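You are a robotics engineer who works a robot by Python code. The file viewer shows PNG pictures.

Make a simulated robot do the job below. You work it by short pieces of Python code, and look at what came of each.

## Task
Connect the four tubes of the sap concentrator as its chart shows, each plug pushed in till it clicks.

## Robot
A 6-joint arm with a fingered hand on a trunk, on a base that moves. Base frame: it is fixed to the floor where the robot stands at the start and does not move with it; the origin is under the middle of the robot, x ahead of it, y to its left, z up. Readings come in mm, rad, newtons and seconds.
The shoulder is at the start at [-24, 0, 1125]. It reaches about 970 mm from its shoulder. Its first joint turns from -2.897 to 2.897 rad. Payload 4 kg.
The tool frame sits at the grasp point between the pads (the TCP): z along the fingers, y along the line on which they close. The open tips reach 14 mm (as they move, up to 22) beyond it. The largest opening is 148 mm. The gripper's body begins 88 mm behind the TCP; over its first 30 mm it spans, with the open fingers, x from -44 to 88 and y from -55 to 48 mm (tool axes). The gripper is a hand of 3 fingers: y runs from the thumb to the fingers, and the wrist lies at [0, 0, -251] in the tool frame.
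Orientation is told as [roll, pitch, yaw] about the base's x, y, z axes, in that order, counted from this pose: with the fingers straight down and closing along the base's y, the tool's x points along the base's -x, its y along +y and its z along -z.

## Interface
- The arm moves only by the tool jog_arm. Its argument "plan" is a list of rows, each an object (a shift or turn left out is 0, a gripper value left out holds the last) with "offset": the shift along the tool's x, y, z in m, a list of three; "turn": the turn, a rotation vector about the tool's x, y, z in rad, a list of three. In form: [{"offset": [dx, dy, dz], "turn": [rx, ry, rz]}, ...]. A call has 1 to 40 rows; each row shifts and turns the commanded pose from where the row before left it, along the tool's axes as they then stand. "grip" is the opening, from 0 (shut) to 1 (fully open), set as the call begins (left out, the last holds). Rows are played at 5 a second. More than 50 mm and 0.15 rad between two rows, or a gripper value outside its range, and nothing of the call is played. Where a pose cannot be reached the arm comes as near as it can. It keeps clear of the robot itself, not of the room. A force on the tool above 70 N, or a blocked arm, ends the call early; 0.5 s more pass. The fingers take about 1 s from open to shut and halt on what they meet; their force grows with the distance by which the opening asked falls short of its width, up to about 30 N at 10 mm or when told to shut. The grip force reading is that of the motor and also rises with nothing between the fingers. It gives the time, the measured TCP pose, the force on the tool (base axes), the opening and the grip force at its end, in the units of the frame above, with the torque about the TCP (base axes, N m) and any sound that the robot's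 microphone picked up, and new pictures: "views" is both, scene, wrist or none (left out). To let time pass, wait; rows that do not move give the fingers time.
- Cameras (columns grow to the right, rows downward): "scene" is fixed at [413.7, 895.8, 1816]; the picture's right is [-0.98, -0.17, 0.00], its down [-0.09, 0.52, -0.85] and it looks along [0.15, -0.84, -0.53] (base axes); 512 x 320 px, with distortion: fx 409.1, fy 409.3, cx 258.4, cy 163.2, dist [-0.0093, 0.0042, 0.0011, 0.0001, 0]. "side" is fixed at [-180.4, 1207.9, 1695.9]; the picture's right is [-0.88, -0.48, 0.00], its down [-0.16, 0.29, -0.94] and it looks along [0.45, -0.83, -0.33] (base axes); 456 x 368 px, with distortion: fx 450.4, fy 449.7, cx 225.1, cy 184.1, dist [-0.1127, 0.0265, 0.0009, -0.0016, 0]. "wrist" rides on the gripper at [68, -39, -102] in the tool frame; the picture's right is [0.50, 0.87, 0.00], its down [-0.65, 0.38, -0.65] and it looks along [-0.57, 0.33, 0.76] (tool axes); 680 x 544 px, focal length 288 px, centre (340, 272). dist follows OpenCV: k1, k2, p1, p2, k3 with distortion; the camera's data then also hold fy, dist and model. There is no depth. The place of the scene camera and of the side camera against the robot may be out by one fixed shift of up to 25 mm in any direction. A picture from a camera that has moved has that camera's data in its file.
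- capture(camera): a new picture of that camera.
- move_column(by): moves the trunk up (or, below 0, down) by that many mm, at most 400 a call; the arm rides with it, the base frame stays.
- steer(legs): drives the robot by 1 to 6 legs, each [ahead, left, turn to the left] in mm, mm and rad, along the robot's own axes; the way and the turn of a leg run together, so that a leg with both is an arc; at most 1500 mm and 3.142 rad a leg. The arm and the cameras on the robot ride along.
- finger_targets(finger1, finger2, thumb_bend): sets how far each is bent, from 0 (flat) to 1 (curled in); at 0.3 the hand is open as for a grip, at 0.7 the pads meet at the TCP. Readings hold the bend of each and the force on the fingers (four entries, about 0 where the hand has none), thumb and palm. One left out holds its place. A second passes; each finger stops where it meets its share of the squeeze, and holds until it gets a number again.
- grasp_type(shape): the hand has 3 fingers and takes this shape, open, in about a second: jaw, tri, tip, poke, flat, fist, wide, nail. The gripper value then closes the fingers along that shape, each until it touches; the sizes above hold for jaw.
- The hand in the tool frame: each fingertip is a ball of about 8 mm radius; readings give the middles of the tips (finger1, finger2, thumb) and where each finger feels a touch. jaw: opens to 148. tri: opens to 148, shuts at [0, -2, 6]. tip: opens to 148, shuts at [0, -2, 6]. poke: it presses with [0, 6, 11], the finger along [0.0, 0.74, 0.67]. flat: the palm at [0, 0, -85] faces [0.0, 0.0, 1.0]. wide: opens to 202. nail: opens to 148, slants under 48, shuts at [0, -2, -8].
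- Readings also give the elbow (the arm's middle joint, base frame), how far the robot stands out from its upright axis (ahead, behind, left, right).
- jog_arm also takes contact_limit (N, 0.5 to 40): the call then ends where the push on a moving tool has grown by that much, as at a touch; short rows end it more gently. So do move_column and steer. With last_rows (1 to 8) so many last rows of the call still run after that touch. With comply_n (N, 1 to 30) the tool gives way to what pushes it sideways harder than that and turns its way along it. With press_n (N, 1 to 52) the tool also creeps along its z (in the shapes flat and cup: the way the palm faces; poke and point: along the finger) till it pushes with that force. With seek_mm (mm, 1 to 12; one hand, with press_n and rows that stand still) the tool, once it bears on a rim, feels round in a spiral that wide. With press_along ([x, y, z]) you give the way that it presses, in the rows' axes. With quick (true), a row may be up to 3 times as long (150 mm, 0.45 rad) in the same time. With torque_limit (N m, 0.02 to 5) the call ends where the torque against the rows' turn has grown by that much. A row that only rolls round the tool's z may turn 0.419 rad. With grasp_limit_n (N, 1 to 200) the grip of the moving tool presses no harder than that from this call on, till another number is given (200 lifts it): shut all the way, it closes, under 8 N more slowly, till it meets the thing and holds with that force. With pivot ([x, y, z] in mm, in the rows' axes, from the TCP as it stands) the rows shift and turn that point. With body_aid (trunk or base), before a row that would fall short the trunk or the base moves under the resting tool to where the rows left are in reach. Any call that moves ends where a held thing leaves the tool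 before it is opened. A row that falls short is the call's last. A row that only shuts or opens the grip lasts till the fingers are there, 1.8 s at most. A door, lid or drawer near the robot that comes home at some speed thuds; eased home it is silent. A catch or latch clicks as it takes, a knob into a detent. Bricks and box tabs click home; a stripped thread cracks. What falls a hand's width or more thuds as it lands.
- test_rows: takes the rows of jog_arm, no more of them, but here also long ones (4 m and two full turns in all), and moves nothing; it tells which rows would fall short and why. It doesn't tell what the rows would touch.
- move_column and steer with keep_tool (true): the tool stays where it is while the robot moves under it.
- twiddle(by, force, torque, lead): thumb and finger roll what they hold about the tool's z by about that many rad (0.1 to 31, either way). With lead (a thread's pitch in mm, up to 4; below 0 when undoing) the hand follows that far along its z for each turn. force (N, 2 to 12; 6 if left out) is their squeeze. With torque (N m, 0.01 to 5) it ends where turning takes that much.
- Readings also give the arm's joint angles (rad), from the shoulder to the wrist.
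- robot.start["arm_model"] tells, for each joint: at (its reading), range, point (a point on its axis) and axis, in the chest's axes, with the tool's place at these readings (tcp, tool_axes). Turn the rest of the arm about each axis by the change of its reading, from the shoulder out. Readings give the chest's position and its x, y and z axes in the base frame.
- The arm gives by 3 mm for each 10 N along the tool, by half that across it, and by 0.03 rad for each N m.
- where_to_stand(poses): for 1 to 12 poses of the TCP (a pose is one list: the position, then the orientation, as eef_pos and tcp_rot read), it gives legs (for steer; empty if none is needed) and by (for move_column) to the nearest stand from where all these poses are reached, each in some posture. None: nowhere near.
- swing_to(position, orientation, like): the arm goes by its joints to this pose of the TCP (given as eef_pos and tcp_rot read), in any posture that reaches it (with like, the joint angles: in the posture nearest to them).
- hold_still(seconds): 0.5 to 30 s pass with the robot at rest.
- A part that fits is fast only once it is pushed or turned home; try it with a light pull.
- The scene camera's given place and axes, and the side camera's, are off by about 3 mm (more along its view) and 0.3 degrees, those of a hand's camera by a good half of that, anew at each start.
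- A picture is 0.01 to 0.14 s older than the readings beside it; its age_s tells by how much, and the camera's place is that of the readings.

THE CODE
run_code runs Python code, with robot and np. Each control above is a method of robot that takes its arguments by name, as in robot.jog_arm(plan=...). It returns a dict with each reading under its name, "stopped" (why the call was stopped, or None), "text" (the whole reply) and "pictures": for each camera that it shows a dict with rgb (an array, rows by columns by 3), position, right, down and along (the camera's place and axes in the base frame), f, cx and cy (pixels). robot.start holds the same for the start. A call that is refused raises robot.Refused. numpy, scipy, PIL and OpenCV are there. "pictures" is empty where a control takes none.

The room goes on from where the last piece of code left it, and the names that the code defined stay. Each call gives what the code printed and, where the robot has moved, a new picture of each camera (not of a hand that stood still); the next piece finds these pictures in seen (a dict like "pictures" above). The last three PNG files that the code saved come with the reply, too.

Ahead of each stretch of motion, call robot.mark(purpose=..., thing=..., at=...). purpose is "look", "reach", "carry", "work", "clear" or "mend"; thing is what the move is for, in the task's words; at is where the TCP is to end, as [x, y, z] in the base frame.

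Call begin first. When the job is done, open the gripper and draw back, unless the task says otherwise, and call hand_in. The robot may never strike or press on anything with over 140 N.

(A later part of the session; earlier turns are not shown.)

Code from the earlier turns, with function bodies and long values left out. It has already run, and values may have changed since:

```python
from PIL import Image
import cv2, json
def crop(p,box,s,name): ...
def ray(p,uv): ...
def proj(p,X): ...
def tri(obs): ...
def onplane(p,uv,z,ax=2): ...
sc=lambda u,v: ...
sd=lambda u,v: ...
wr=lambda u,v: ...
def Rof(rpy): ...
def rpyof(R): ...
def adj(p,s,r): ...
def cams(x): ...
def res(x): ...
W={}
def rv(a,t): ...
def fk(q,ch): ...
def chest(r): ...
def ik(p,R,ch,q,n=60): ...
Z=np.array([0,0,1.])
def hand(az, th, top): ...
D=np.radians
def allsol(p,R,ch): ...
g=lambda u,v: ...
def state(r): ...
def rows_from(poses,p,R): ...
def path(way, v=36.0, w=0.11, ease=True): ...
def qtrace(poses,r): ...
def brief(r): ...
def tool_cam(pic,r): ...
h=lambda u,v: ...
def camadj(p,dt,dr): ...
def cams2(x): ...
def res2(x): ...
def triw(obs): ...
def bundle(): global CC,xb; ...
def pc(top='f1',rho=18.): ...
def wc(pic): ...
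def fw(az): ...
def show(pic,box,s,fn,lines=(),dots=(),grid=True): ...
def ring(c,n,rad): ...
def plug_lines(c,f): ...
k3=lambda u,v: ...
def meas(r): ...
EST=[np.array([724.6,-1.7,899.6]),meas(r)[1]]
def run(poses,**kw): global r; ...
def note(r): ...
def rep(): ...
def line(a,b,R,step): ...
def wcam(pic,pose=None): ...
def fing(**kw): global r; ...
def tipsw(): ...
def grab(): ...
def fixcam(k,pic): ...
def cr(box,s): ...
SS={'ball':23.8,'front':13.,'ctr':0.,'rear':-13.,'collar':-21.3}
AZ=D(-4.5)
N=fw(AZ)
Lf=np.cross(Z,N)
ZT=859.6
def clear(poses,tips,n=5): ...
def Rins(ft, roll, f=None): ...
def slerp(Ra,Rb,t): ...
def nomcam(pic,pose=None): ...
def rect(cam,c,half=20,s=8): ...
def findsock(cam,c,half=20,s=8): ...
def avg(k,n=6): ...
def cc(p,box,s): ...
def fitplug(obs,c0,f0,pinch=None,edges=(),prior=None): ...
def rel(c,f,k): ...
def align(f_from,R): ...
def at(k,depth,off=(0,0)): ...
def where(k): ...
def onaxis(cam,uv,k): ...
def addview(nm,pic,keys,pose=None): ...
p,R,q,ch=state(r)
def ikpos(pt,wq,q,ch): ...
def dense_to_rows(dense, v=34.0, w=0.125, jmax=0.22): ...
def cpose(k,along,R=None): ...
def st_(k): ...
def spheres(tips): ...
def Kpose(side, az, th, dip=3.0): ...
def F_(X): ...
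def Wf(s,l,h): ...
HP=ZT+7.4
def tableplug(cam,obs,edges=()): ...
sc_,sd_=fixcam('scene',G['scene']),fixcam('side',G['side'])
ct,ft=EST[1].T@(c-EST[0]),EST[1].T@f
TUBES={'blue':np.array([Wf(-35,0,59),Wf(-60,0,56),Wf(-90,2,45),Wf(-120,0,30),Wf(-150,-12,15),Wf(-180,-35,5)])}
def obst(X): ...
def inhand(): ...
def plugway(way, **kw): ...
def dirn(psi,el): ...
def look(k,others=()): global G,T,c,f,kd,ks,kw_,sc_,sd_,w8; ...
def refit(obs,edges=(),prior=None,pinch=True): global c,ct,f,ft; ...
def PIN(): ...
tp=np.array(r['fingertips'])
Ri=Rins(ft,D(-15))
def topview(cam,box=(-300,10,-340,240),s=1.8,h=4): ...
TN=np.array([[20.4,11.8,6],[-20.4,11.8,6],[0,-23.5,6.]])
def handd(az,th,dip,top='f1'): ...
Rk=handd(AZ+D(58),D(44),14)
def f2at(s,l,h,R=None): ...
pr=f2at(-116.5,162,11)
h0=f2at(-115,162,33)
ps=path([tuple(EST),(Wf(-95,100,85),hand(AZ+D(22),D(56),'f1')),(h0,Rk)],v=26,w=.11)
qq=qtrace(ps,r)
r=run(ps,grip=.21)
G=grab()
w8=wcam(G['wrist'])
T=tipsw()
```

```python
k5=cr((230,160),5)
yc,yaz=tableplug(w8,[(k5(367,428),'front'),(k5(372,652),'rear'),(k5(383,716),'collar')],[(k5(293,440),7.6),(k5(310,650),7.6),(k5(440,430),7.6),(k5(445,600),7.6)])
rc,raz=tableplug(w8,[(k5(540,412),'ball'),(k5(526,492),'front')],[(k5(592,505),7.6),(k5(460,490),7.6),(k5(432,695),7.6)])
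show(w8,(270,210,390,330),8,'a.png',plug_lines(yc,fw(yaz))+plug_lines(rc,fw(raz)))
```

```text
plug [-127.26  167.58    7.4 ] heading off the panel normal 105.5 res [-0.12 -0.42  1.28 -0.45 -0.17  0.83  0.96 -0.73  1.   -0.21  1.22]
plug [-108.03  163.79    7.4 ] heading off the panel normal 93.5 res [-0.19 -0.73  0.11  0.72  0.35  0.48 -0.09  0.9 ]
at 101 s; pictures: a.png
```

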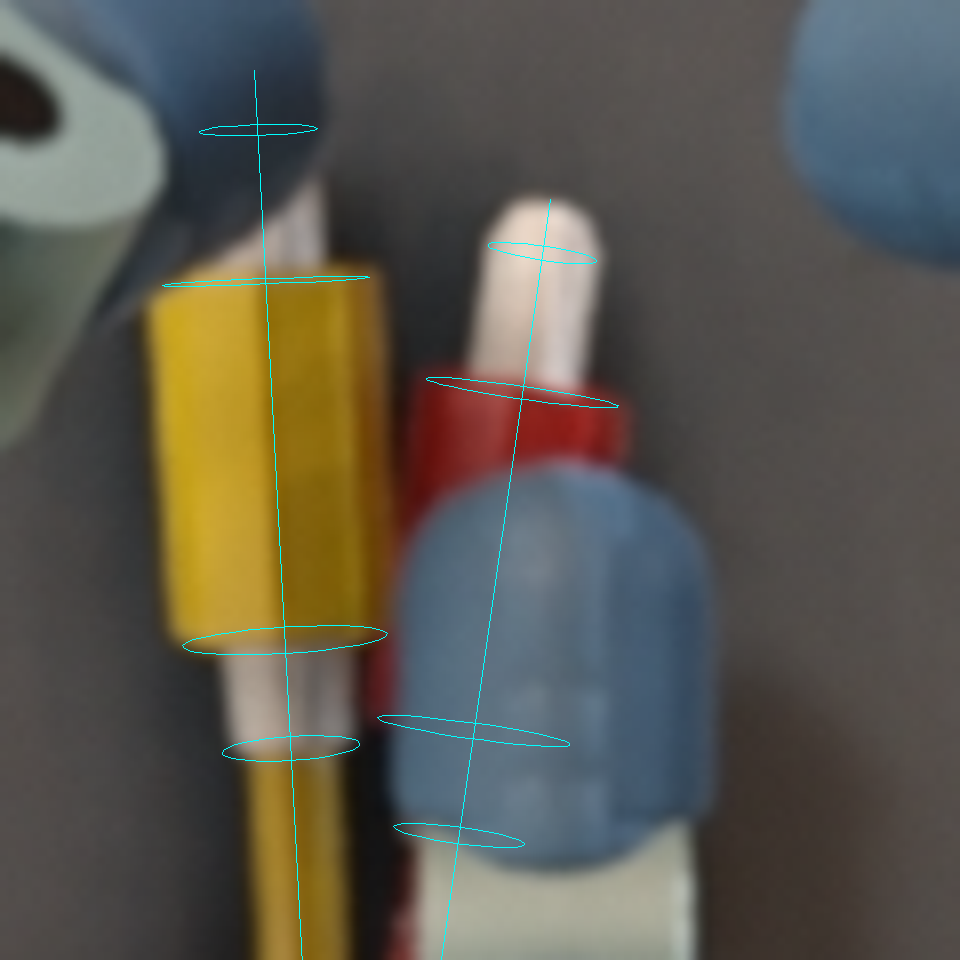

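```python
TN=np.array(r['fingertips'])
ps=path([tuple(EST),(f2at(-117,166,21.5),Rk),(f2at(-124,166,15.5),Rk),(f2at(-131,165,12),Rk),(f2at(-160,163,11.5),Rk)],v=4.5,ease=False)
r=run(ps,contact_limit=6);rep();print(F_(tipsw()))
if not r['stopped']:
    Rg=hand(raz,D(50),'f1');pin=rc-fw(raz)*4
    ps=path([tuple(EST),(f2at(-153,164,26),Rk),(pin+Z*27-Rg@pc(),Rg)],v=14,w=.11)
    print(clear(ps,TN),qtrace(ps,r)[-1])
    robot.mark(purpose="reach",thing="red tube's left plug",at=list(map(float,pin-Rg@pc())))
    r=run(ps);rep()
G=grab();w8=wcam(G['wrist']);T=tipsw()
show(w8,(230,140,430,340),5,'a.png',plug_lines(rc,fw(raz)),list(T))
Image.fromarray(topview(fixcam('scene',G['scene']))).save('b.png')
```

```text
{'stopped': "stopped in row 7: the force on the tool changed by as much as was asked; the commanded pose now lies on the row's line, as far along as the tool got", 'eef_pos': [717.0, 45.7, 892.6], 'tcp_rot': [0.187, 0.776, -1.705], 'wrist_force': [-0.4, 0.7, 0.3], 'moment': [-0.04, -0.04, -0.02], 'finger_gap': 30.2, 'grip_force': 0.1, 'bend': [0.62, 0.61, 0.62], 'finger forces': [0.0, 0.3, 0.0, 0.0, 0.0, 0.1], 'fingertips': [[20.6, 12.3, 5.8], [-20.7, 10.9, 5.6], [-0.1, -22.6, 5.9]], 'joint angles': [-0.127, 0.77, 0.0, 1.623, -1.772, -0.668, 2.314]}
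['touch: [-, [-33.3, 11.7, -0.9], -]', "stopped in row 7: the force on the tool changed by as much as was asked; the commanded pose now lies on the row's line, as far along as the tool got"]
EST [717.47  45.28 892.25] meas [717.47  45.28 892.25]
[[-123.94  195.83   44.63]
 [-126.97  166.52   15.66]
 [-158.73  187.54   25.46]]
at 103 s; pictures: scene, wrist, side, a.png, b.png
```

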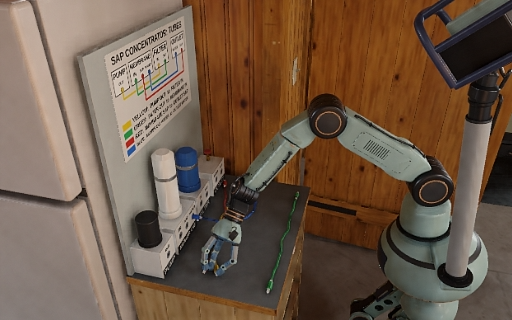

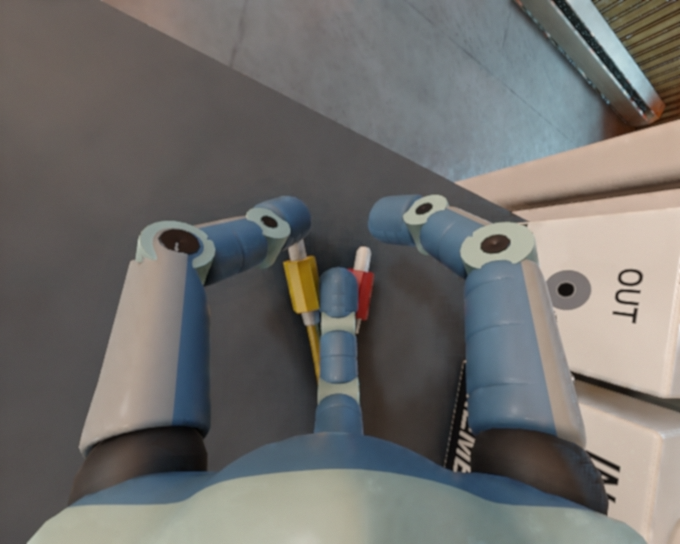

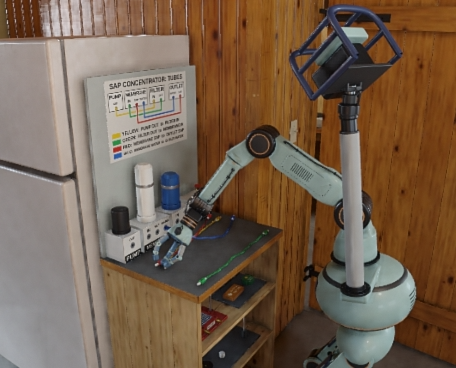

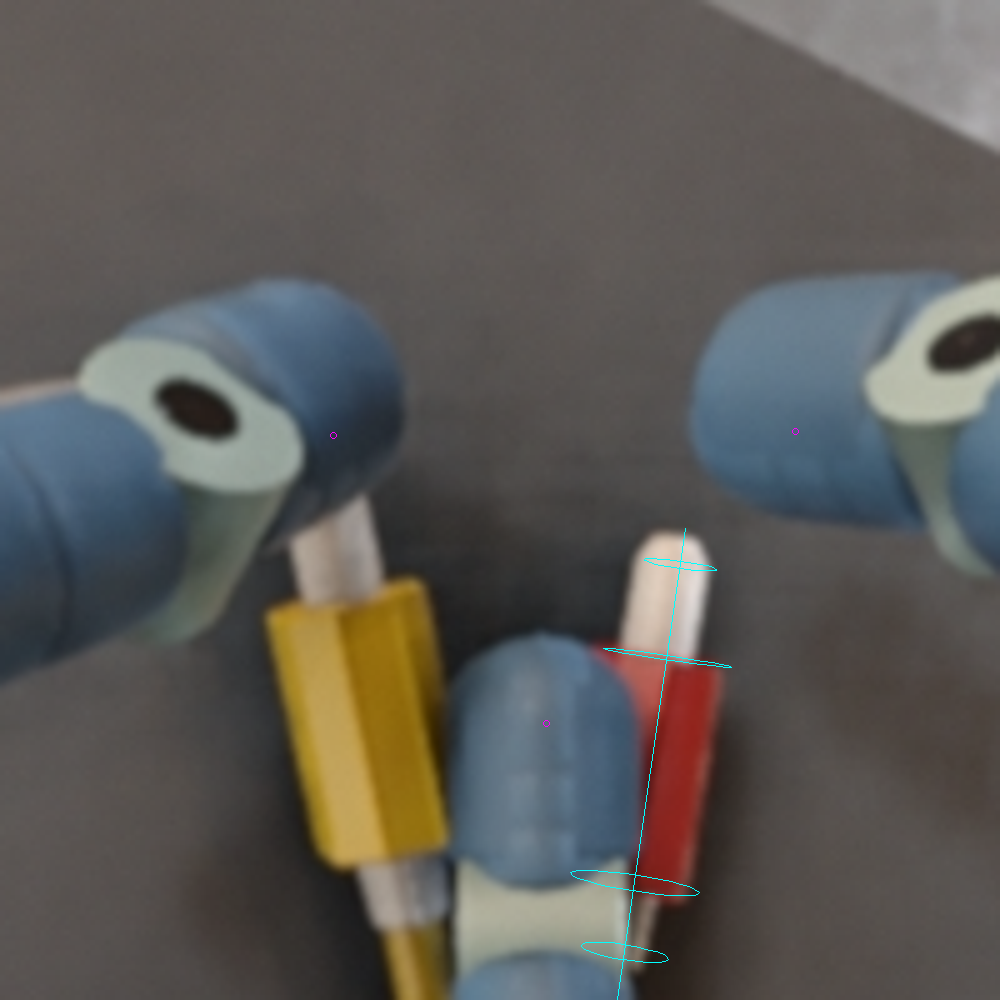

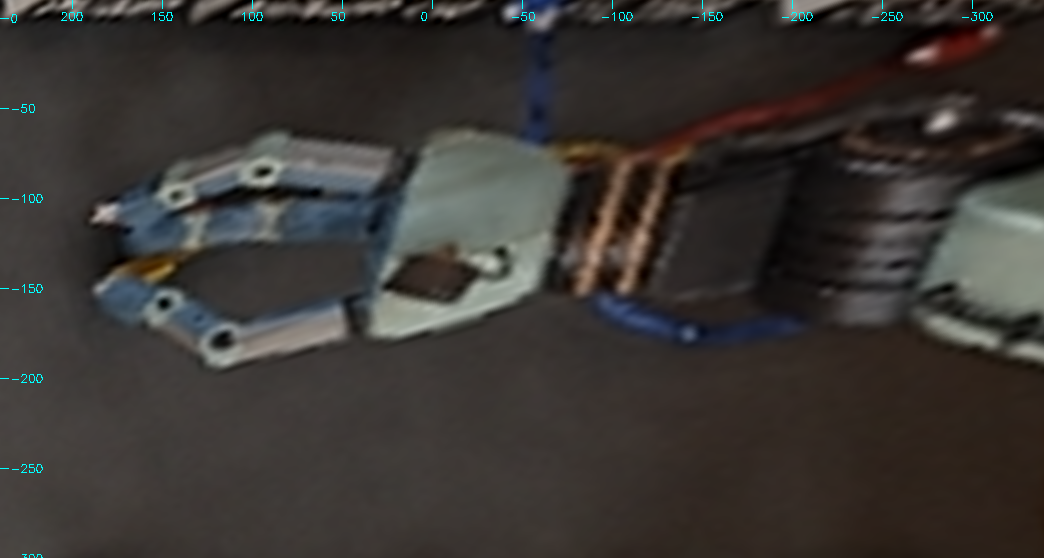

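```python
k5=cr((230,140),5)
yc,yaz=tableplug(w8,[(k5(345,597),'front'),(k5(392,858),'rear'),(k5(409,925),'collar')])
print(F_(yc-fw(yaz)*17))
Rk1=Rk;Rk=handd(AZ+D(60),D(35),8)
print({nm:F_(f2at(-130,160,13)+Rk@c_).round().tolist() for nm,c_,rad in spheres(TN) if nm[:2]!='f1'})
ps=path([tuple(EST),(f2at(-126,162,15.5),Rk),(f2at(-137,157,13),Rk),(f2at(-166,150,12),Rk)],v=4.5,w=.06,ease=False)
print(qtrace(ps,r)[-1])
r=run(ps,contact_limit=6);rep();print(F_(tipsw()))
if not r['stopped']:
    Rg=hand(raz,D(50),'f1');pin=rc-fw(raz)*4
    ps=path([tuple(EST),(f2at(-159,152,27),Rk),(pin+Z*27-Rg@pc(),Rg)],v=14,w=.11)
    print(clear(ps,TN),qtrace(ps,r)[-1])
    robot.mark(purpose="reach",thing="red tube's left plug",at=list(map(float,pin-Rg@pc())))
    r=run(ps);rep()
G=grab();w8=wcam(G['wrist']);T=tipsw()
show(w8,(230,140,430,340),5,'a.png',plug_lines(rc,fw(raz)),list(T))
Image.fromarray(topview(fixcam('scene',G['scene']))).save('b.png')
```

```text
plug [-142.75  162.42    7.4 ] heading off the panel normal 113.7 res [ 0.22  1.68  0.08 -1.71 -0.46 -0.04  0.  ]
[-135.93  146.85    7.4 ]
{'f2tip': [-130.0, 160.0, 13.0], 'f2dip': [-127.0, 143.0, 21.0], 'f2mid': [-125.0, 128.0, 29.0], 'f2pip': [-123.0, 112.0, 37.0], 'f2prox': [-131.0, 105.0, 59.0], 'f2root': [-139.0, 98.0, 81.0], 'f2palm': [-145.0, 93.0, 97.0], 'thtip': [-164.0, 181.0, 19.0], 'thdip': [-179.0, 173.0, 30.0], 'thmid': [-191.0, 166.0, 40.0], 'thpip': [-203.0, 159.0, 50.0], 'thprox': [-201.0, 146.0, 70.0], 'throot': [-199.0, 132.0, 90.0], 'thpalm': [-196.0, 122.0, 105.0], 'palm': [-166.0, 108.0, 127.0], 'neck': [-173.0, 87.0, 158.0], 'neck2': [-181.0, 65.0, 190.0], 'wrist': [-191.0, 36.0, 232.0], 'cam': [-205.0, 179.0, 149.0]}
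[-0.17  0.68  1.75 -1.95 -0.53  2.39  0.  ]
{'stopped': None, 'eef_pos': [675.9, 35.0, 886.5], 'tcp_rot': [0.196, 0.602, -1.635], 'wrist_force': [0.9, 0.7, 0.4], 'moment': [0.0, 0.03, 0.02], 'finger_gap': 30.3, 'grip_force': 0.1, 'bend': [0.62, 0.61, 0.62], 'finger forces': [0.0, 0.3, 0.0, 0.0, 0.2, 0.0], 'fingertips': [[20.6, 12.3, 5.8], [-20.8, 12.7, 6.4], [-0.1, -22.6, 5.9]], 'joint angles': [-0.171, 0.681, 0.0, 1.742, -1.951, -0.539, 2.395]}
['touch: [-, [-28.3, 9.6, 1.6], -]']
EST [675.53  34.57 886.45] meas [676.36  34.78 886.27]
[[-165.22  184.8    35.61]
 [-164.29  150.97   11.74]
 [-199.27  171.19   18.24]]
[('table', (7.0, 'f2tip')), ('box', (46.7, 'f2pip')), ('tube blue', (62.1, 'palm')), ('plug mwat', (63.0, 'f2palm')), ('white', (67.5, 'f2palm'))] [-0.04  0.96  1.18 -2.12 -1.1   2.06  0.  ]
{'stopped': None, 'eef_pos': [747.7, 24.4, 904.8], 'tcp_rot': [0.54, 0.729, -0.855], 'wrist_force': [1.0, -0.1, -0.7], 'moment': [0.0, -0.01, -0.02], 'finger_gap': 30.3, 'grip_force': 0.1, 'bend': [0.62, 0.61, 0.62], 'finger forces': [0.0, 0.1, 0.1, 0.0, 0.0, 0.1], 'fingertips': [[20.6, 12.3, 5.8], [-20.3, 11.9, 5.9], [-0.1, -22.6, 5.9]], 'joint angles': [-0.033, 0.97, 0.0, 1.175, -2.117, -1.11, 2.063]}
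[]
EST [746.47  24.5  904.63] meas [747.37  24.17 904.63]
at 109 s; pictures: scene, wrist, side, a.png, b.png
```

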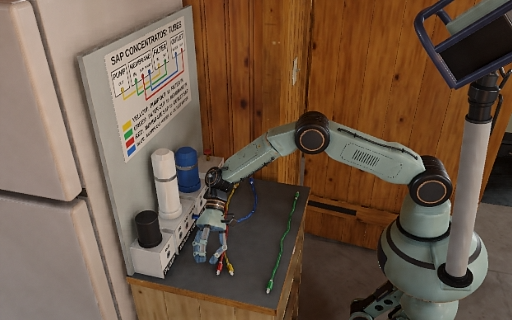

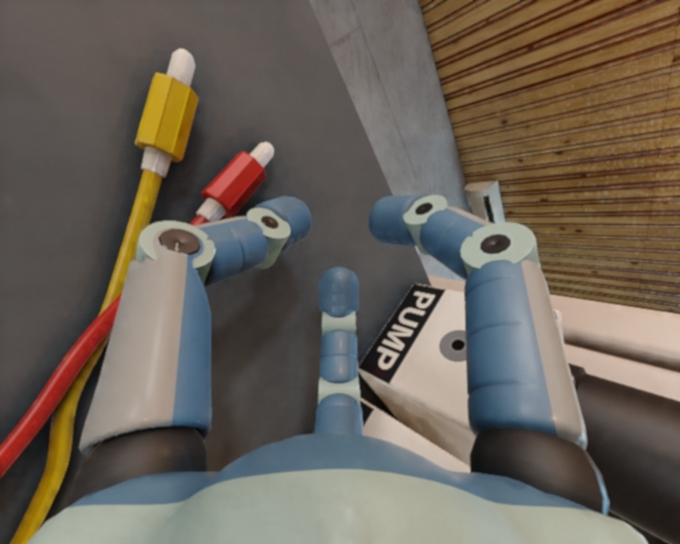

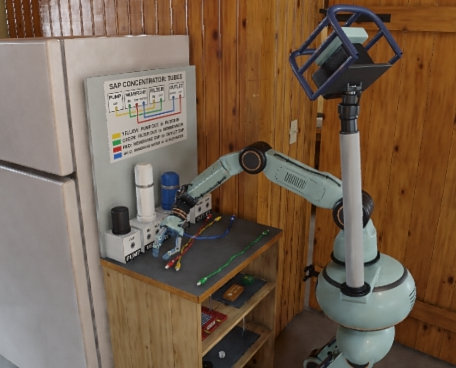

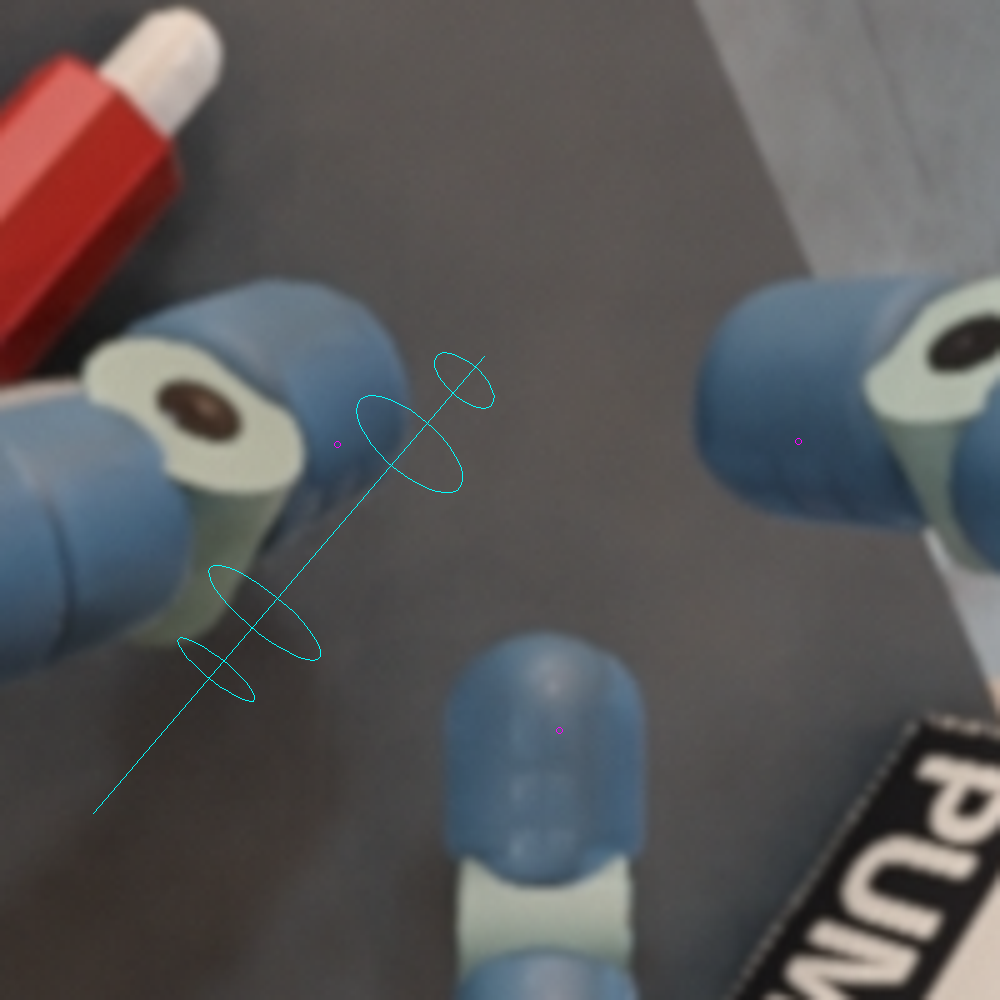

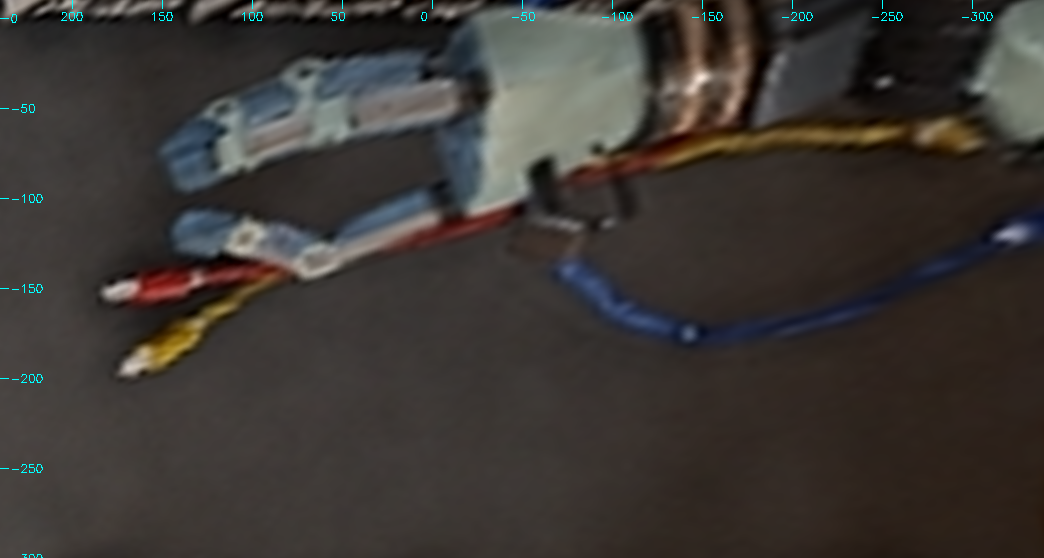

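```python
show(w8,(120,40,300,240),5,'a.png')
k5=cr((120,40),5)
yc,yaz=tableplug(w8,[((182,60),'ball'),((154.5,171),'collar')])
rc,raz=tableplug(w8,[((264.5,151),'ball'),((205.5,218),'collar')])
show(w8,(120,40,300,240),5,'a.png',plug_lines(yc,fw(yaz))+plug_lines(rc,fw(raz)))
def segd(X,a,b):
    t=np.clip((X-a)@(b-a)/((b-a)@(b-a)),0,1);return np.linalg.norm(a+(b-a)*t-X)
def plugd(X,c,f): return min(segd(X,c-f*10,c+f*10)-7.6,segd(X,c-f*19,c+f*24)-5,segd(X,c-f*90-Z*4,c-f*19)-3.4)
for th,dp in((30,0),(26,3)):
    Rq=handd(raz,D(th),dp);p_=rc-fw(raz)*2+np.cross(Z,fw(raz))*16.5+Z*4.5-Rq@TN[2]
    print(th,[s_ for s_ in allsol(p_,Rq,ch) if s_[4]<0],{nm:(round(plugd(p_+Rq@c_,yc,fw(yaz))-rad,1),F_(p_+Rq@c_).round().tolist()) for nm,c_,rad in spheres(TN) if nm[:2]=='th' or nm=='f2tip'})
```

```text
plug [-184.52  150.92    7.4 ] heading off the panel normal 124.1 res [ 0.38 -0.6  -0.23  0.62  0.  ]
plug [-151.31  156.43    7.4 ] heading off the panel normal 98.6 res [ 1.49 -1.24 -0.99  1.18  0.  ]
30 [array([-0.15,  0.85,  1.32, -2.49, -0.91,  2.27])] {'f2tip': (np.float64(37.5), [-127.0, 157.0, 11.0]), 'thtip': (np.float64(-1.1), [-167.0, 152.0, 12.0]), 'thdip': (np.float64(-1.4), [-175.0, 138.0, 22.0]), 'thmid': (np.float64(12.8), [-182.0, 125.0, 32.0]), 'thpip': (np.float64(27.9), [-189.0, 113.0, 42.0]), 'thprox': (np.float64(48.0), [-182.0, 105.0, 64.0]), 'throot': (np.float64(67.0), [-174.0, 97.0, 86.0]), 'thpalm': (np.float64(78.7), [-168.0, 92.0, 103.0])}
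26 [array([-0.18,  0.87,  1.25, -2.61, -0.97,  2.41])] {'f2tip': (np.float64(37.3), [-127.0, 157.0, 9.0]), 'thtip': (np.float64(-1.1), [-167.0, 152.0, 12.0]), 'thdip': (np.float64(-0.2), [-175.0, 139.0, 24.0]), 'thmid': (np.float64(14.1), [-181.0, 127.0, 35.0]), 'thpip': (np.float64(29.4), [-187.0, 115.0, 46.0]), 'thprox': (np.float64(50.2), [-179.0, 109.0, 68.0]), 'throot': (np.float64(69.6), [-171.0, 103.0, 91.0]), 'thpalm': (np.float64(81.5), [-164.0, 99.0, 107.0])}
at 109 s; pictures: a.png
```

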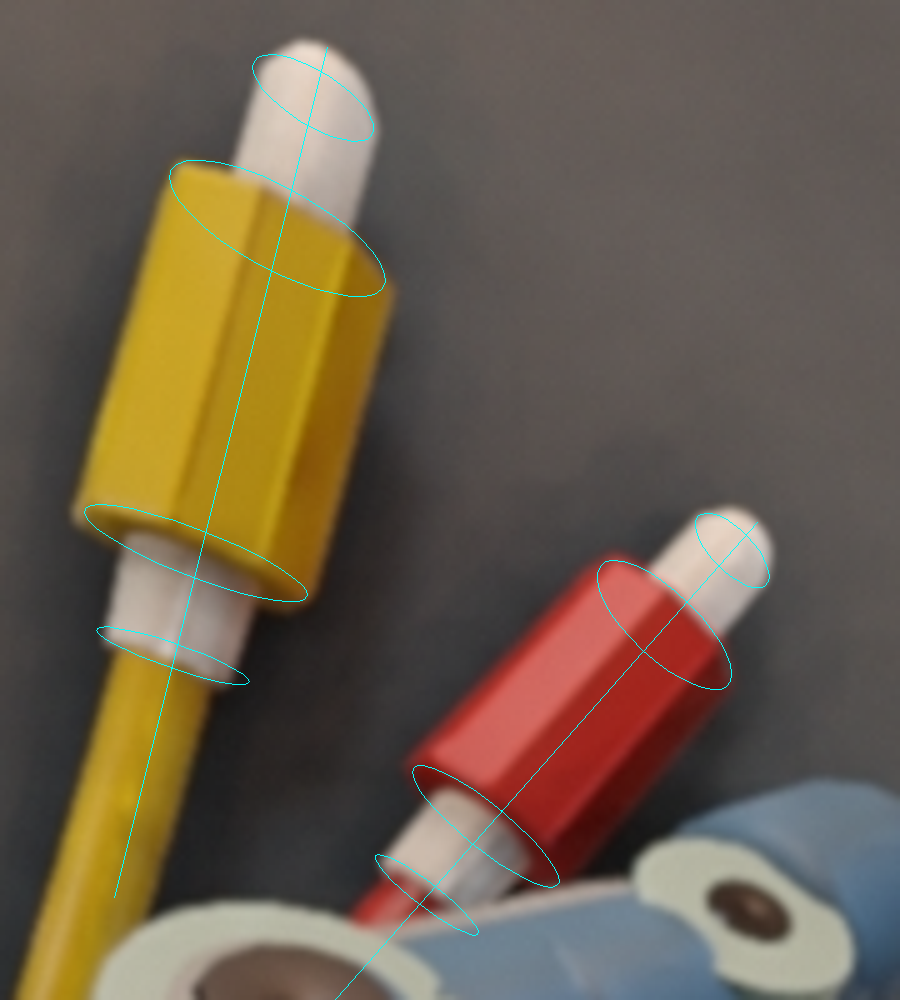

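```python
fr=fw(raz);lr=np.cross(Z,fr)
def that(a,b,h,R): 
    X=rc+fr*a+lr*b;X[2]=ZT+h;return X-R@TN[2],R
Rq=handd(raz,D(33),0)
ps=path([tuple(EST),that(4,10,30,slerp(EST[1],Rq,.8)),that(4,16.5,24,Rq)],v=16,w=.1)
robot.mark(purpose="mend",thing="red tube's left plug, slid clear of the yellow one",at=list(map(float,that(-4,-14,12,Rq)[0])))
r=run(ps)
Rg=hand(raz-D(5),D(50),'f1')
ps=path([tuple(EST),that(4,16,15,Rq),that(2,6,13,Rq),that(-4,-16,12.5,Rg)],v=4.5,w=.05,ease=False)
r=run(ps,contact_limit=6);rep()
G=grab();w8=wcam(G['wrist']);T=tipsw();print(F_(T))
show(w8,(230,140,430,340),5,'a.png',[],list(T))
Image.fromarray(topview(fixcam('scene',G['scene']))).save('b.png')
```

```text
{'stopped': None, 'eef_pos': [738.3, 19.9, 884.6], 'tcp_rot': [0.533, 0.728, -0.86], 'wrist_force': [-0.3, 0.0, -1.1], 'moment': [0.02, -0.03, -0.04], 'finger_gap': 30.3, 'grip_force': 0.2, 'bend': [0.62, 0.61, 0.62], 'finger forces': [0.0, 0.0, 0.0, 0.0, 0.1, 0.1], 'fingertips': [[20.6, 12.3, 5.8], [-20.3, 11.9, 5.9], [-0.1, -22.6, 5.9]], 'joint angles': [-0.031, 0.984, 0.0, 1.208, -2.103, -1.082, 2.021]}
[]
EST [738.47  22.28 884.64] meas [739.04  20.6  884.7 ]
[[-115.36  176.44   39.72]
 [ -94.02  154.82   12.33]
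 [-133.93  152.58   12.66]]
at 113 s; pictures: scene, wrist, side, a.png, b.png
```

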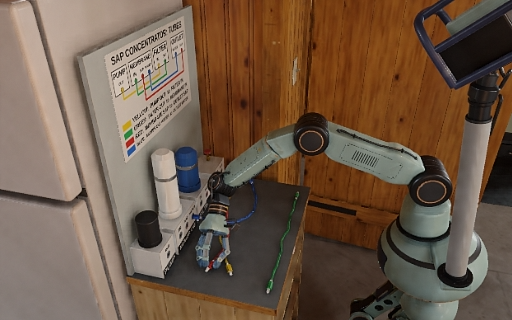

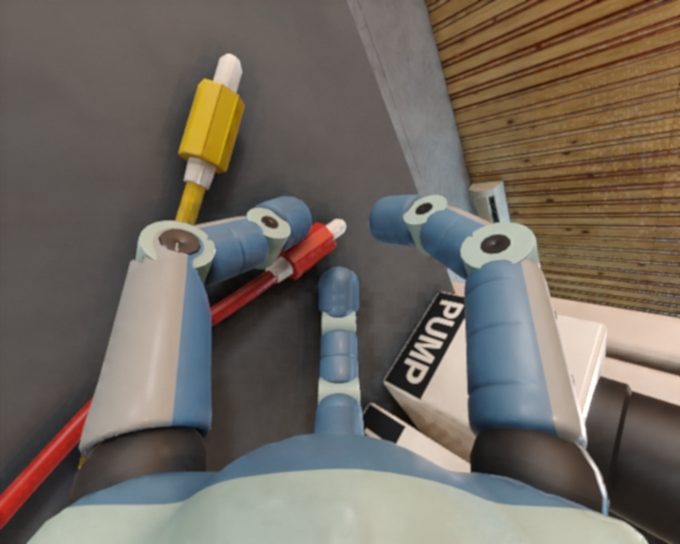

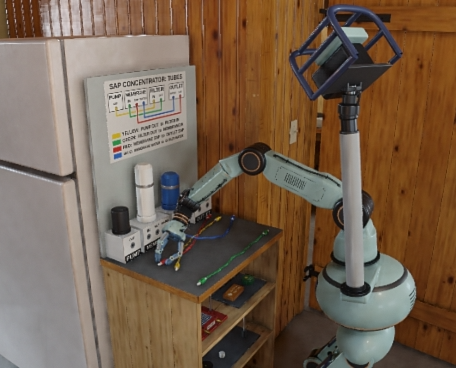

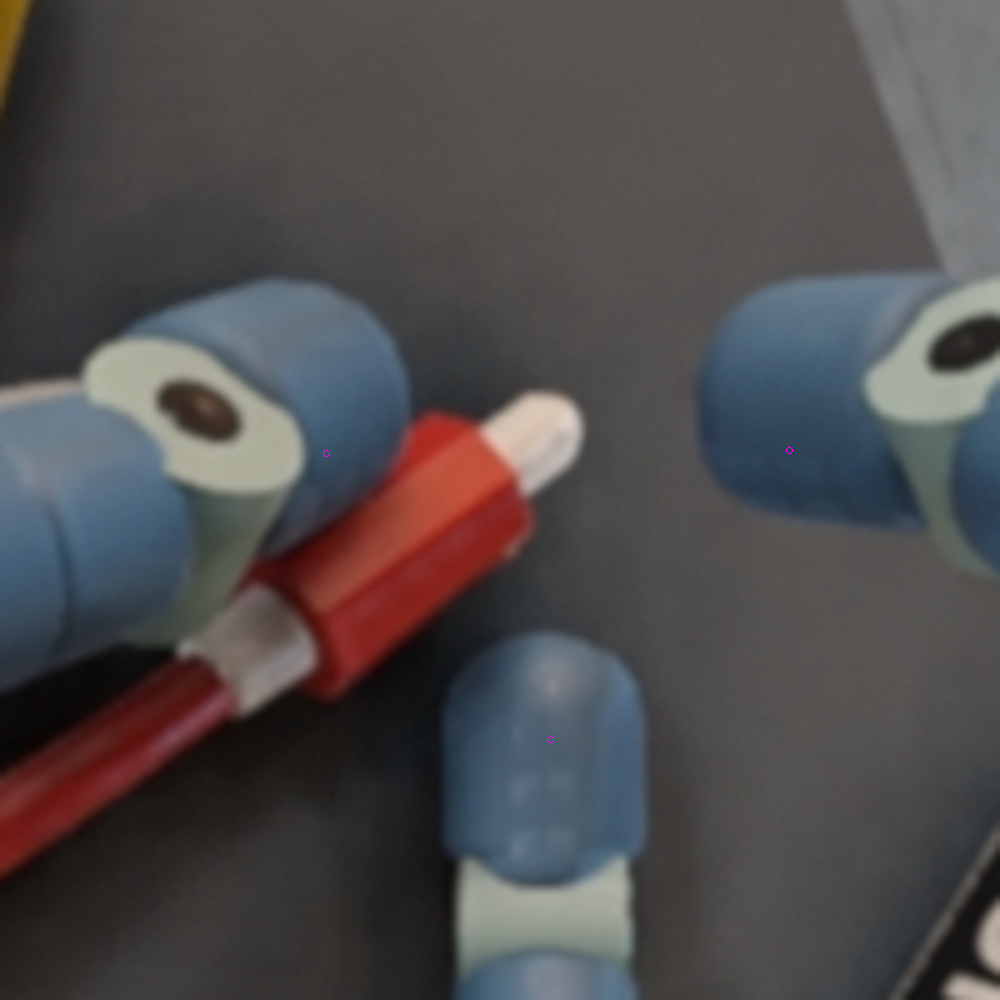

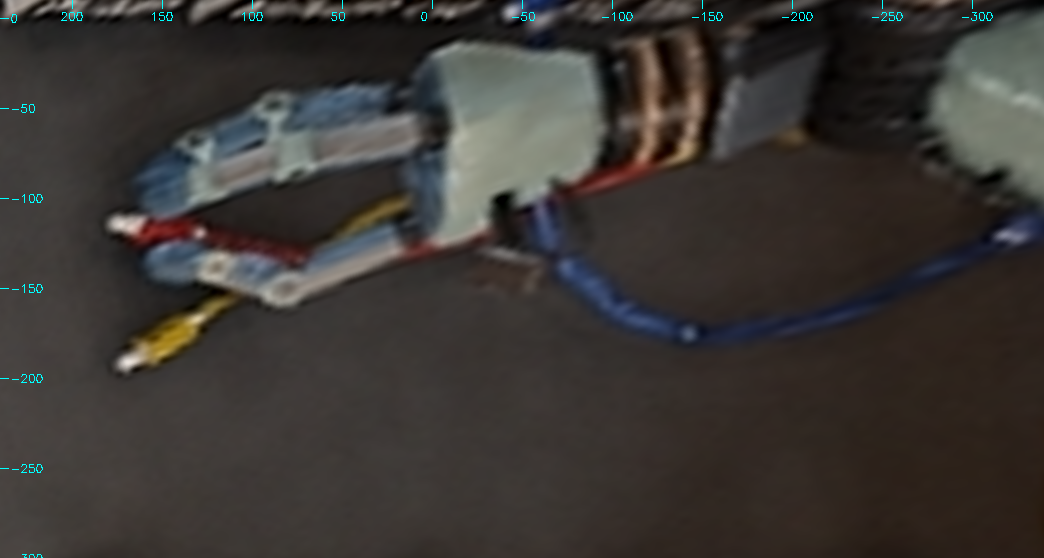

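```python
G=grab();w8=wcam(G['wrist']);T=tipsw();print([F_(t) for t in T]);rep()
Image.fromarray(G['wrist']['rgb']).resize((1360,1088),Image.BICUBIC).save('a.png')
show(w8,(230,140,410,320),5,'b.png',dots=list(T))
sc_=fixcam('scene',avg('scene',3))
Image.fromarray(sc_['rgb']).resize((1536,960),Image.BICUBIC).save('c.png')
```

```text
[array([-115.36,  176.44,   39.72]), array([-94.02, 154.82,  12.33]), array([-133.93,  152.58,   12.66])]
{'stopped': None, 'eef_pos': [738.3, 19.9, 884.6], 'tcp_rot': [0.533, 0.728, -0.86], 'wrist_force': [-0.3, 0.0, -1.1], 'moment': [0.02, -0.03, -0.04], 'finger_gap': 30.3, 'grip_force': 0.2, 'bend': [0.62, 0.61, 0.62], 'finger forces': [0.0, 0.0, 0.0, 0.0, 0.1, 0.1], 'fingertips': [[20.6, 12.3, 5.8], [-20.3, 11.9, 5.9], [-0.1, -22.6, 5.9]], 'joint angles': [-0.031, 0.984, 0.0, 1.208, -2.103, -1.082, 2.021]}
[]
EST [738.47  22.28 884.64] meas [739.04  20.6  884.7 ]
scene 0.7977925618489583
at 113 s; pictures: a.png, b.png, c.png
```

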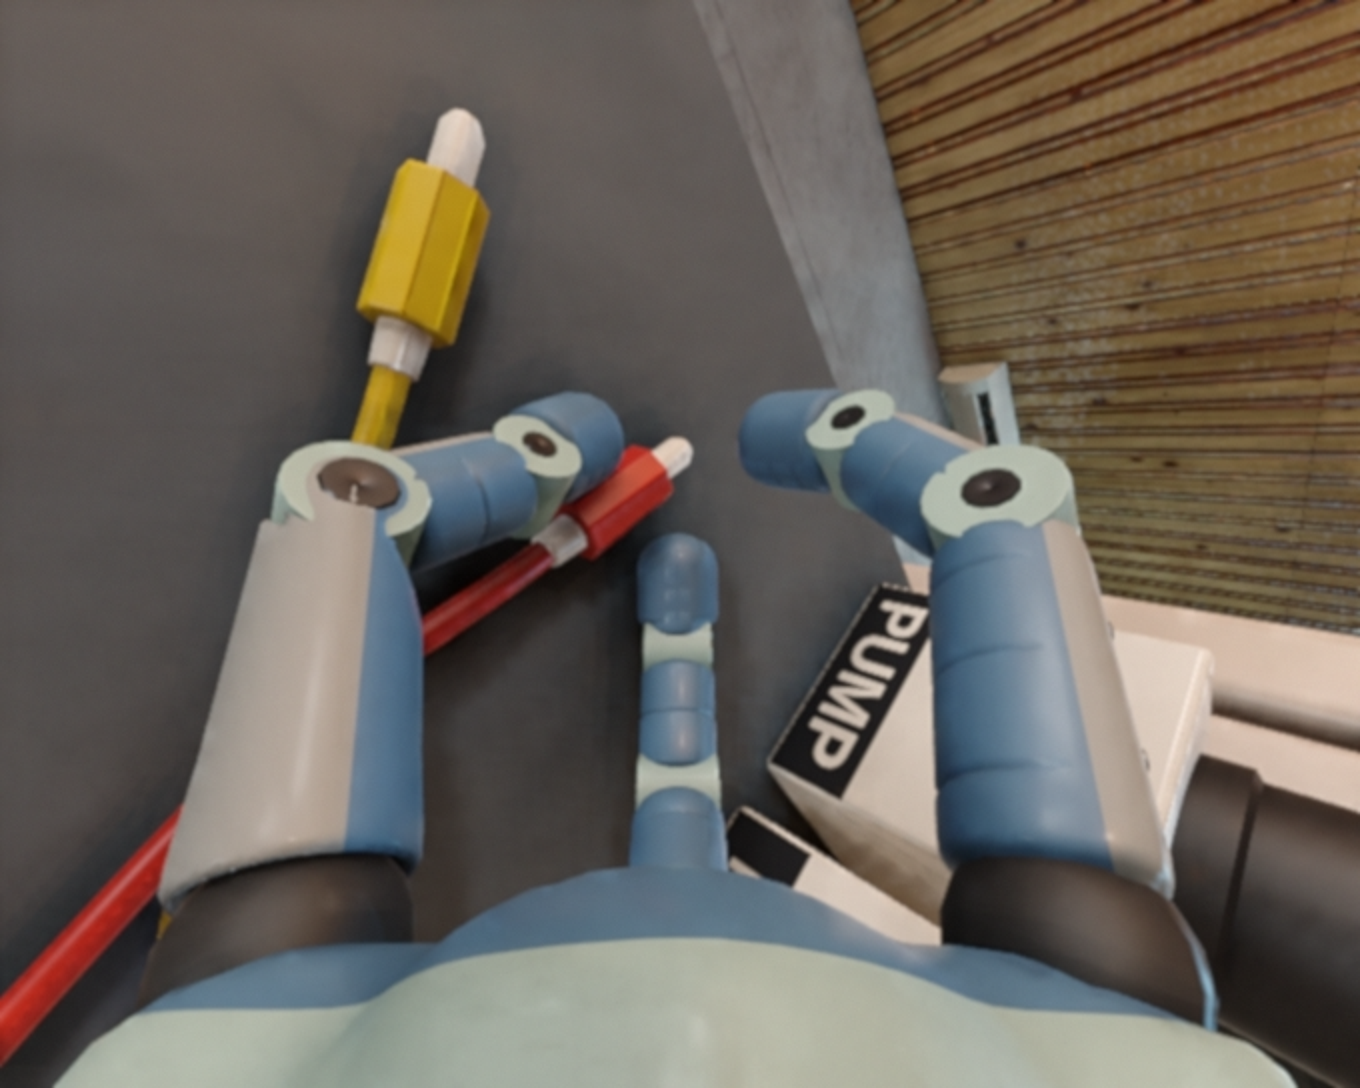

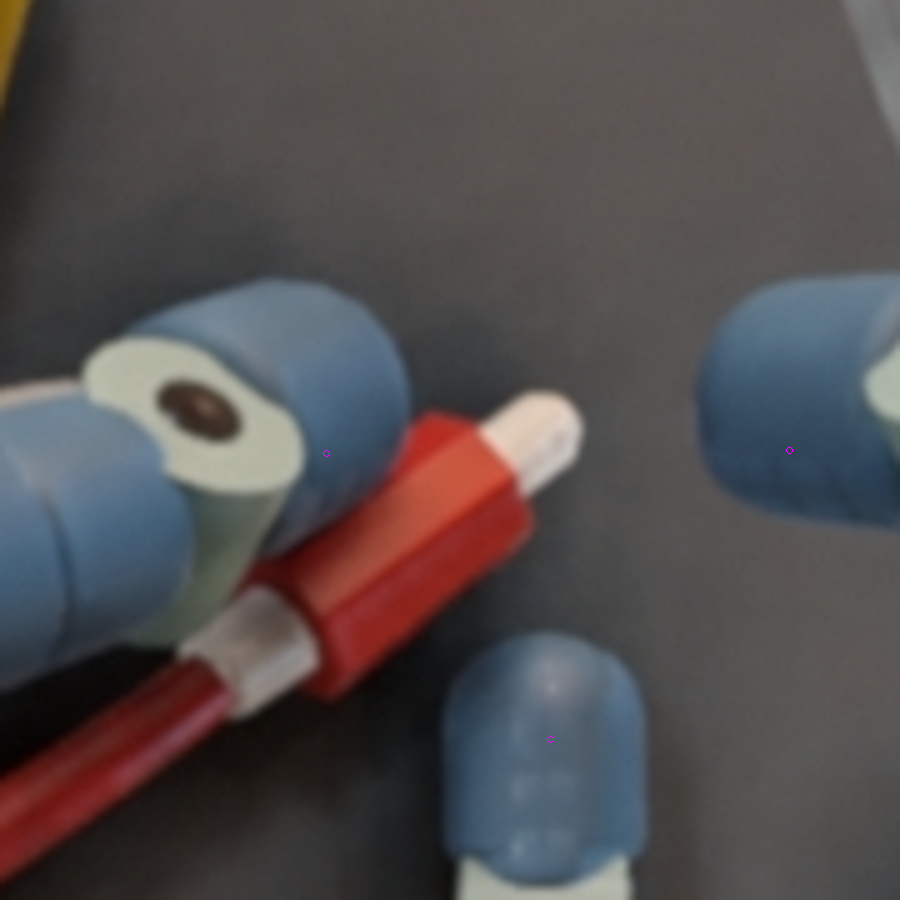

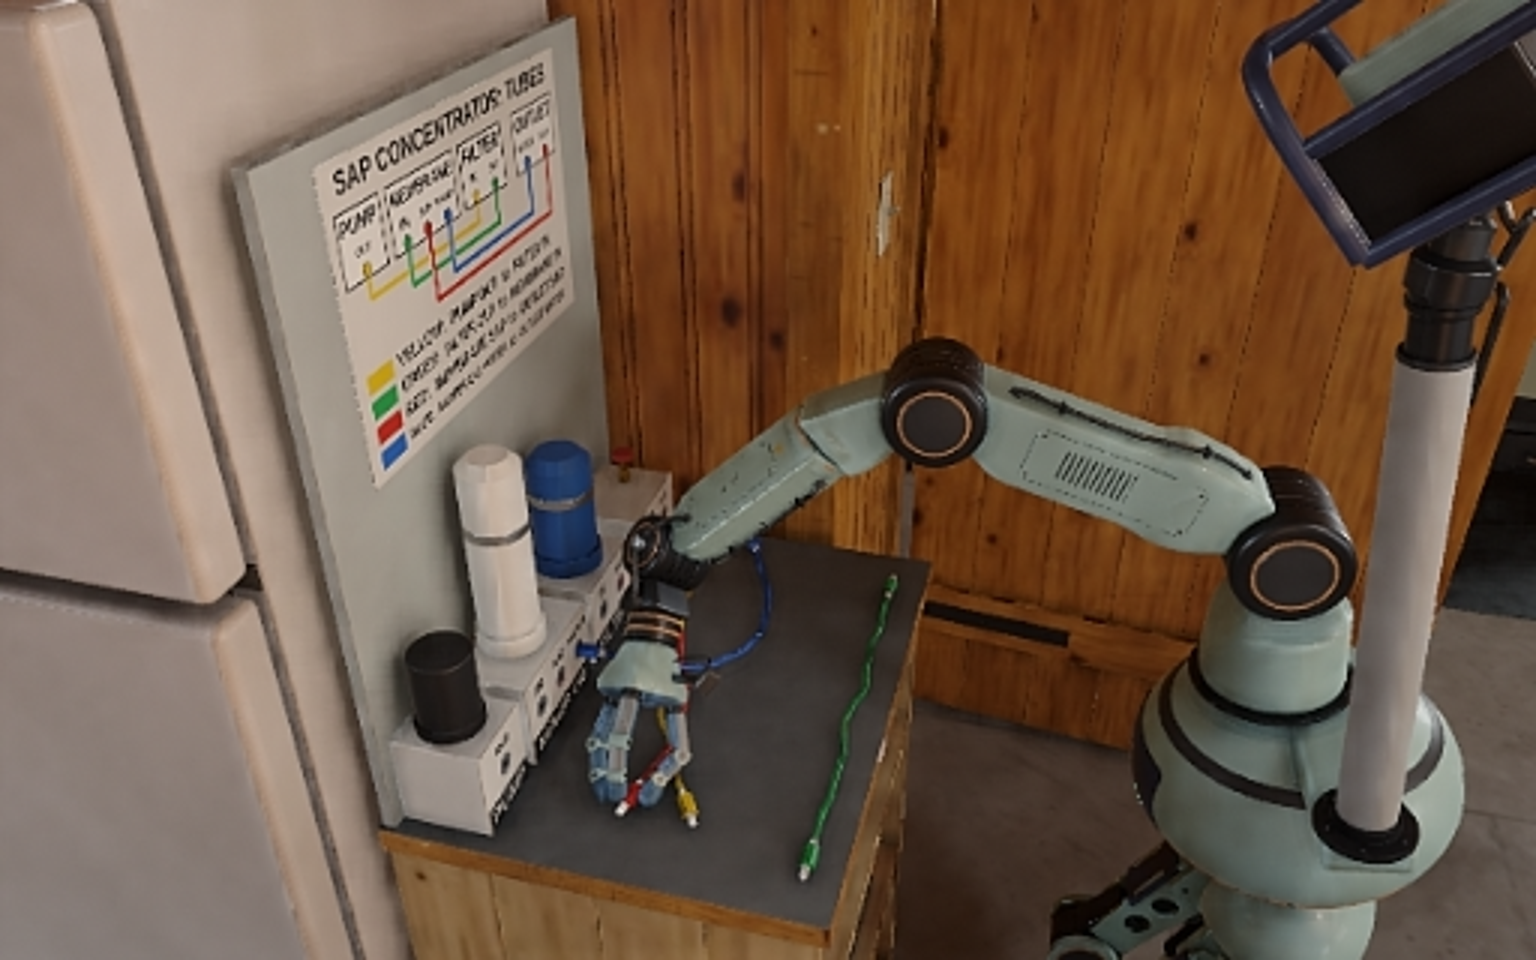

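```python
k_=cr((230,140),5)
c0,az0=tableplug(w8,[(k_(545,428),'ball'),(k_(208,684),'collar')],edges=[(k_(530,538),7.4),(k_(335,698),7.4),(k_(430,412),7.4)])
print(SS)
show(w8,(230,140,410,320),5,'b.png',plug_lines(c0,fw(az0)),dots=list(T))
print(TN,HP)
```

```text
plug [-120.57  153.7     7.4 ] heading off the panel normal 80.8 res [-0.37 -0.06  0.28  0.06  0.25  0.26  0.46  1.17]
{'ball': 23.8, 'front': 13.0, 'ctr': 0.0, 'rear': -13.0, 'collar': -21.3}
[[ 20.6  12.3   5.8]
 [-21.3  12.1   6.1]
 [ -0.1 -22.6   5.9]] 867.0
at 113 s; pictures: b.png
```

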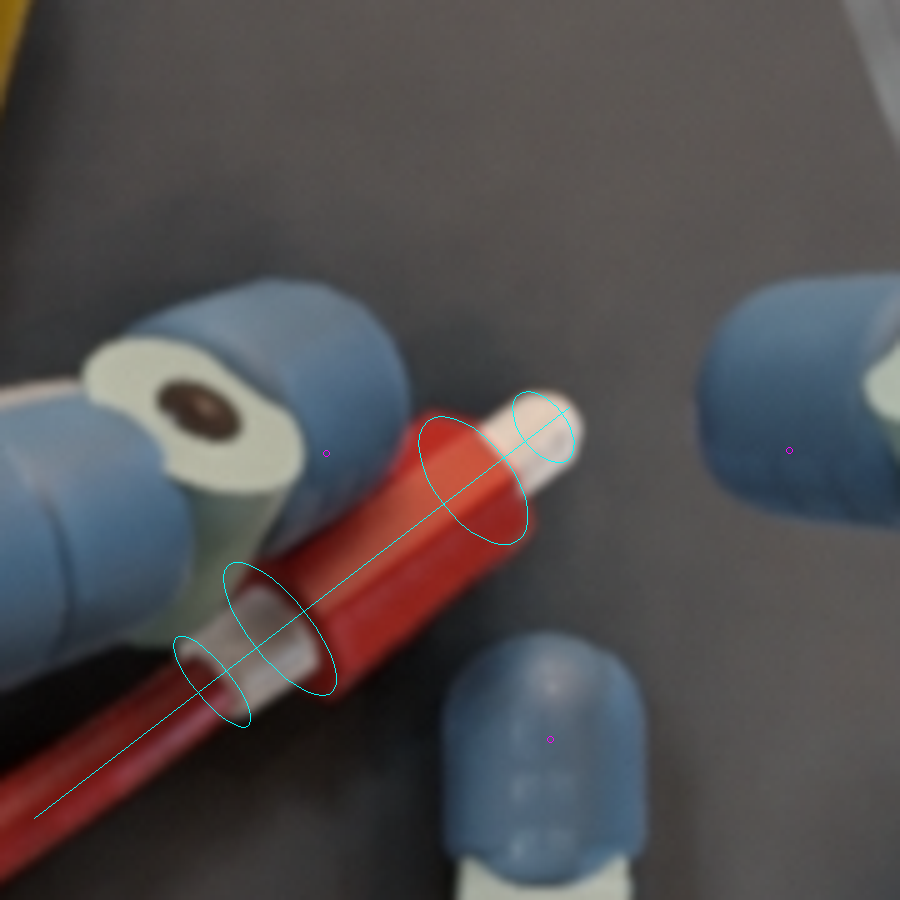

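```python
azp=AZ+D(81.5);Rp=hand(azp,D(50),'f1');fp=fw(azp);toP=np.cross(fp,Z)
pin=c0-3*fp+5*toP;pin[2]=867.5
pp=pin-Rp@pc()
print(pp,[F_(pp+Rp@t) for t in TN])
poses=path([tuple(EST),(pp+Z*1.5,Rp)],v=6,w=.06)+[(pp-Z*.5,Rp),(pp-Z*2.5,Rp)]
print(len(poses));print(clear(poses,TN))
qtrace(poses,r)
```

```text
[737.34  15.48 878.12] [array([-112.59,  170.92,   33.17]), array([-95.46, 144.94,   5.11]), array([-135.59,  151.44,    6.01])]
8
[('table', (-6.4, 'f2tip')), ('tube blue', (45.7, 'f2palm')), ('box', (54.9, 'f2pip')), ('plug mwat', (55.3, 'f2palm')), ('white', (75.5, 'f2palm'))]
at 113 s; pictures: none, as the robot has not moved
```

```python
robot.mark(purpose='mend',thing='red tube plug (pick it up again)',at=[float(x) for x in pp])
run(poses+[poses[-1]],views='none');EST[:]=[pp-Z*2.5,Rp];rep();print([F_(t) for t in tipsw()])
G=grab();w8=wcam(G['wrist'],meas(r));show(w8,(230,140,410,320),5,'b.png',dots=list(tipsw()))
```

```text
{'stopped': None, 'eef_pos': [736.8, 15.5, 878.9], 'tcp_rot': [0.533, 0.735, -1.07], 'wrist_force': [-1.8, 0.3, 5.8], 'moment': [0.07, 0.12, 0.02], 'finger_gap': 32.0, 'grip_force': 6.2, 'bend': [0.65, 0.65, 0.62], 'finger forces': [0.1, 0.3, 0.1, 0.0, 5.7, 0.0], 'fingertips': [[15.9, 9.0, 4.4], [-15.4, 10.3, 3.8], [0.1, -18.7, 3.1]], 'joint angles': [-0.03, 0.908, 0.0, 1.419, -1.904, -0.906, 1.948]}
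['touch: [-, -, [-5.2, -20.3, 12.1]]']
EST [737.34  15.48 875.62] meas [736.16  15.59 878.15]
[array([-114.87,  166.24,   29.81]), array([-101.04,  146.61,    9.68]), array([-133.72,  150.28,    9.59])]
at 116 s; pictures: scene, wrist, side, b.png
```

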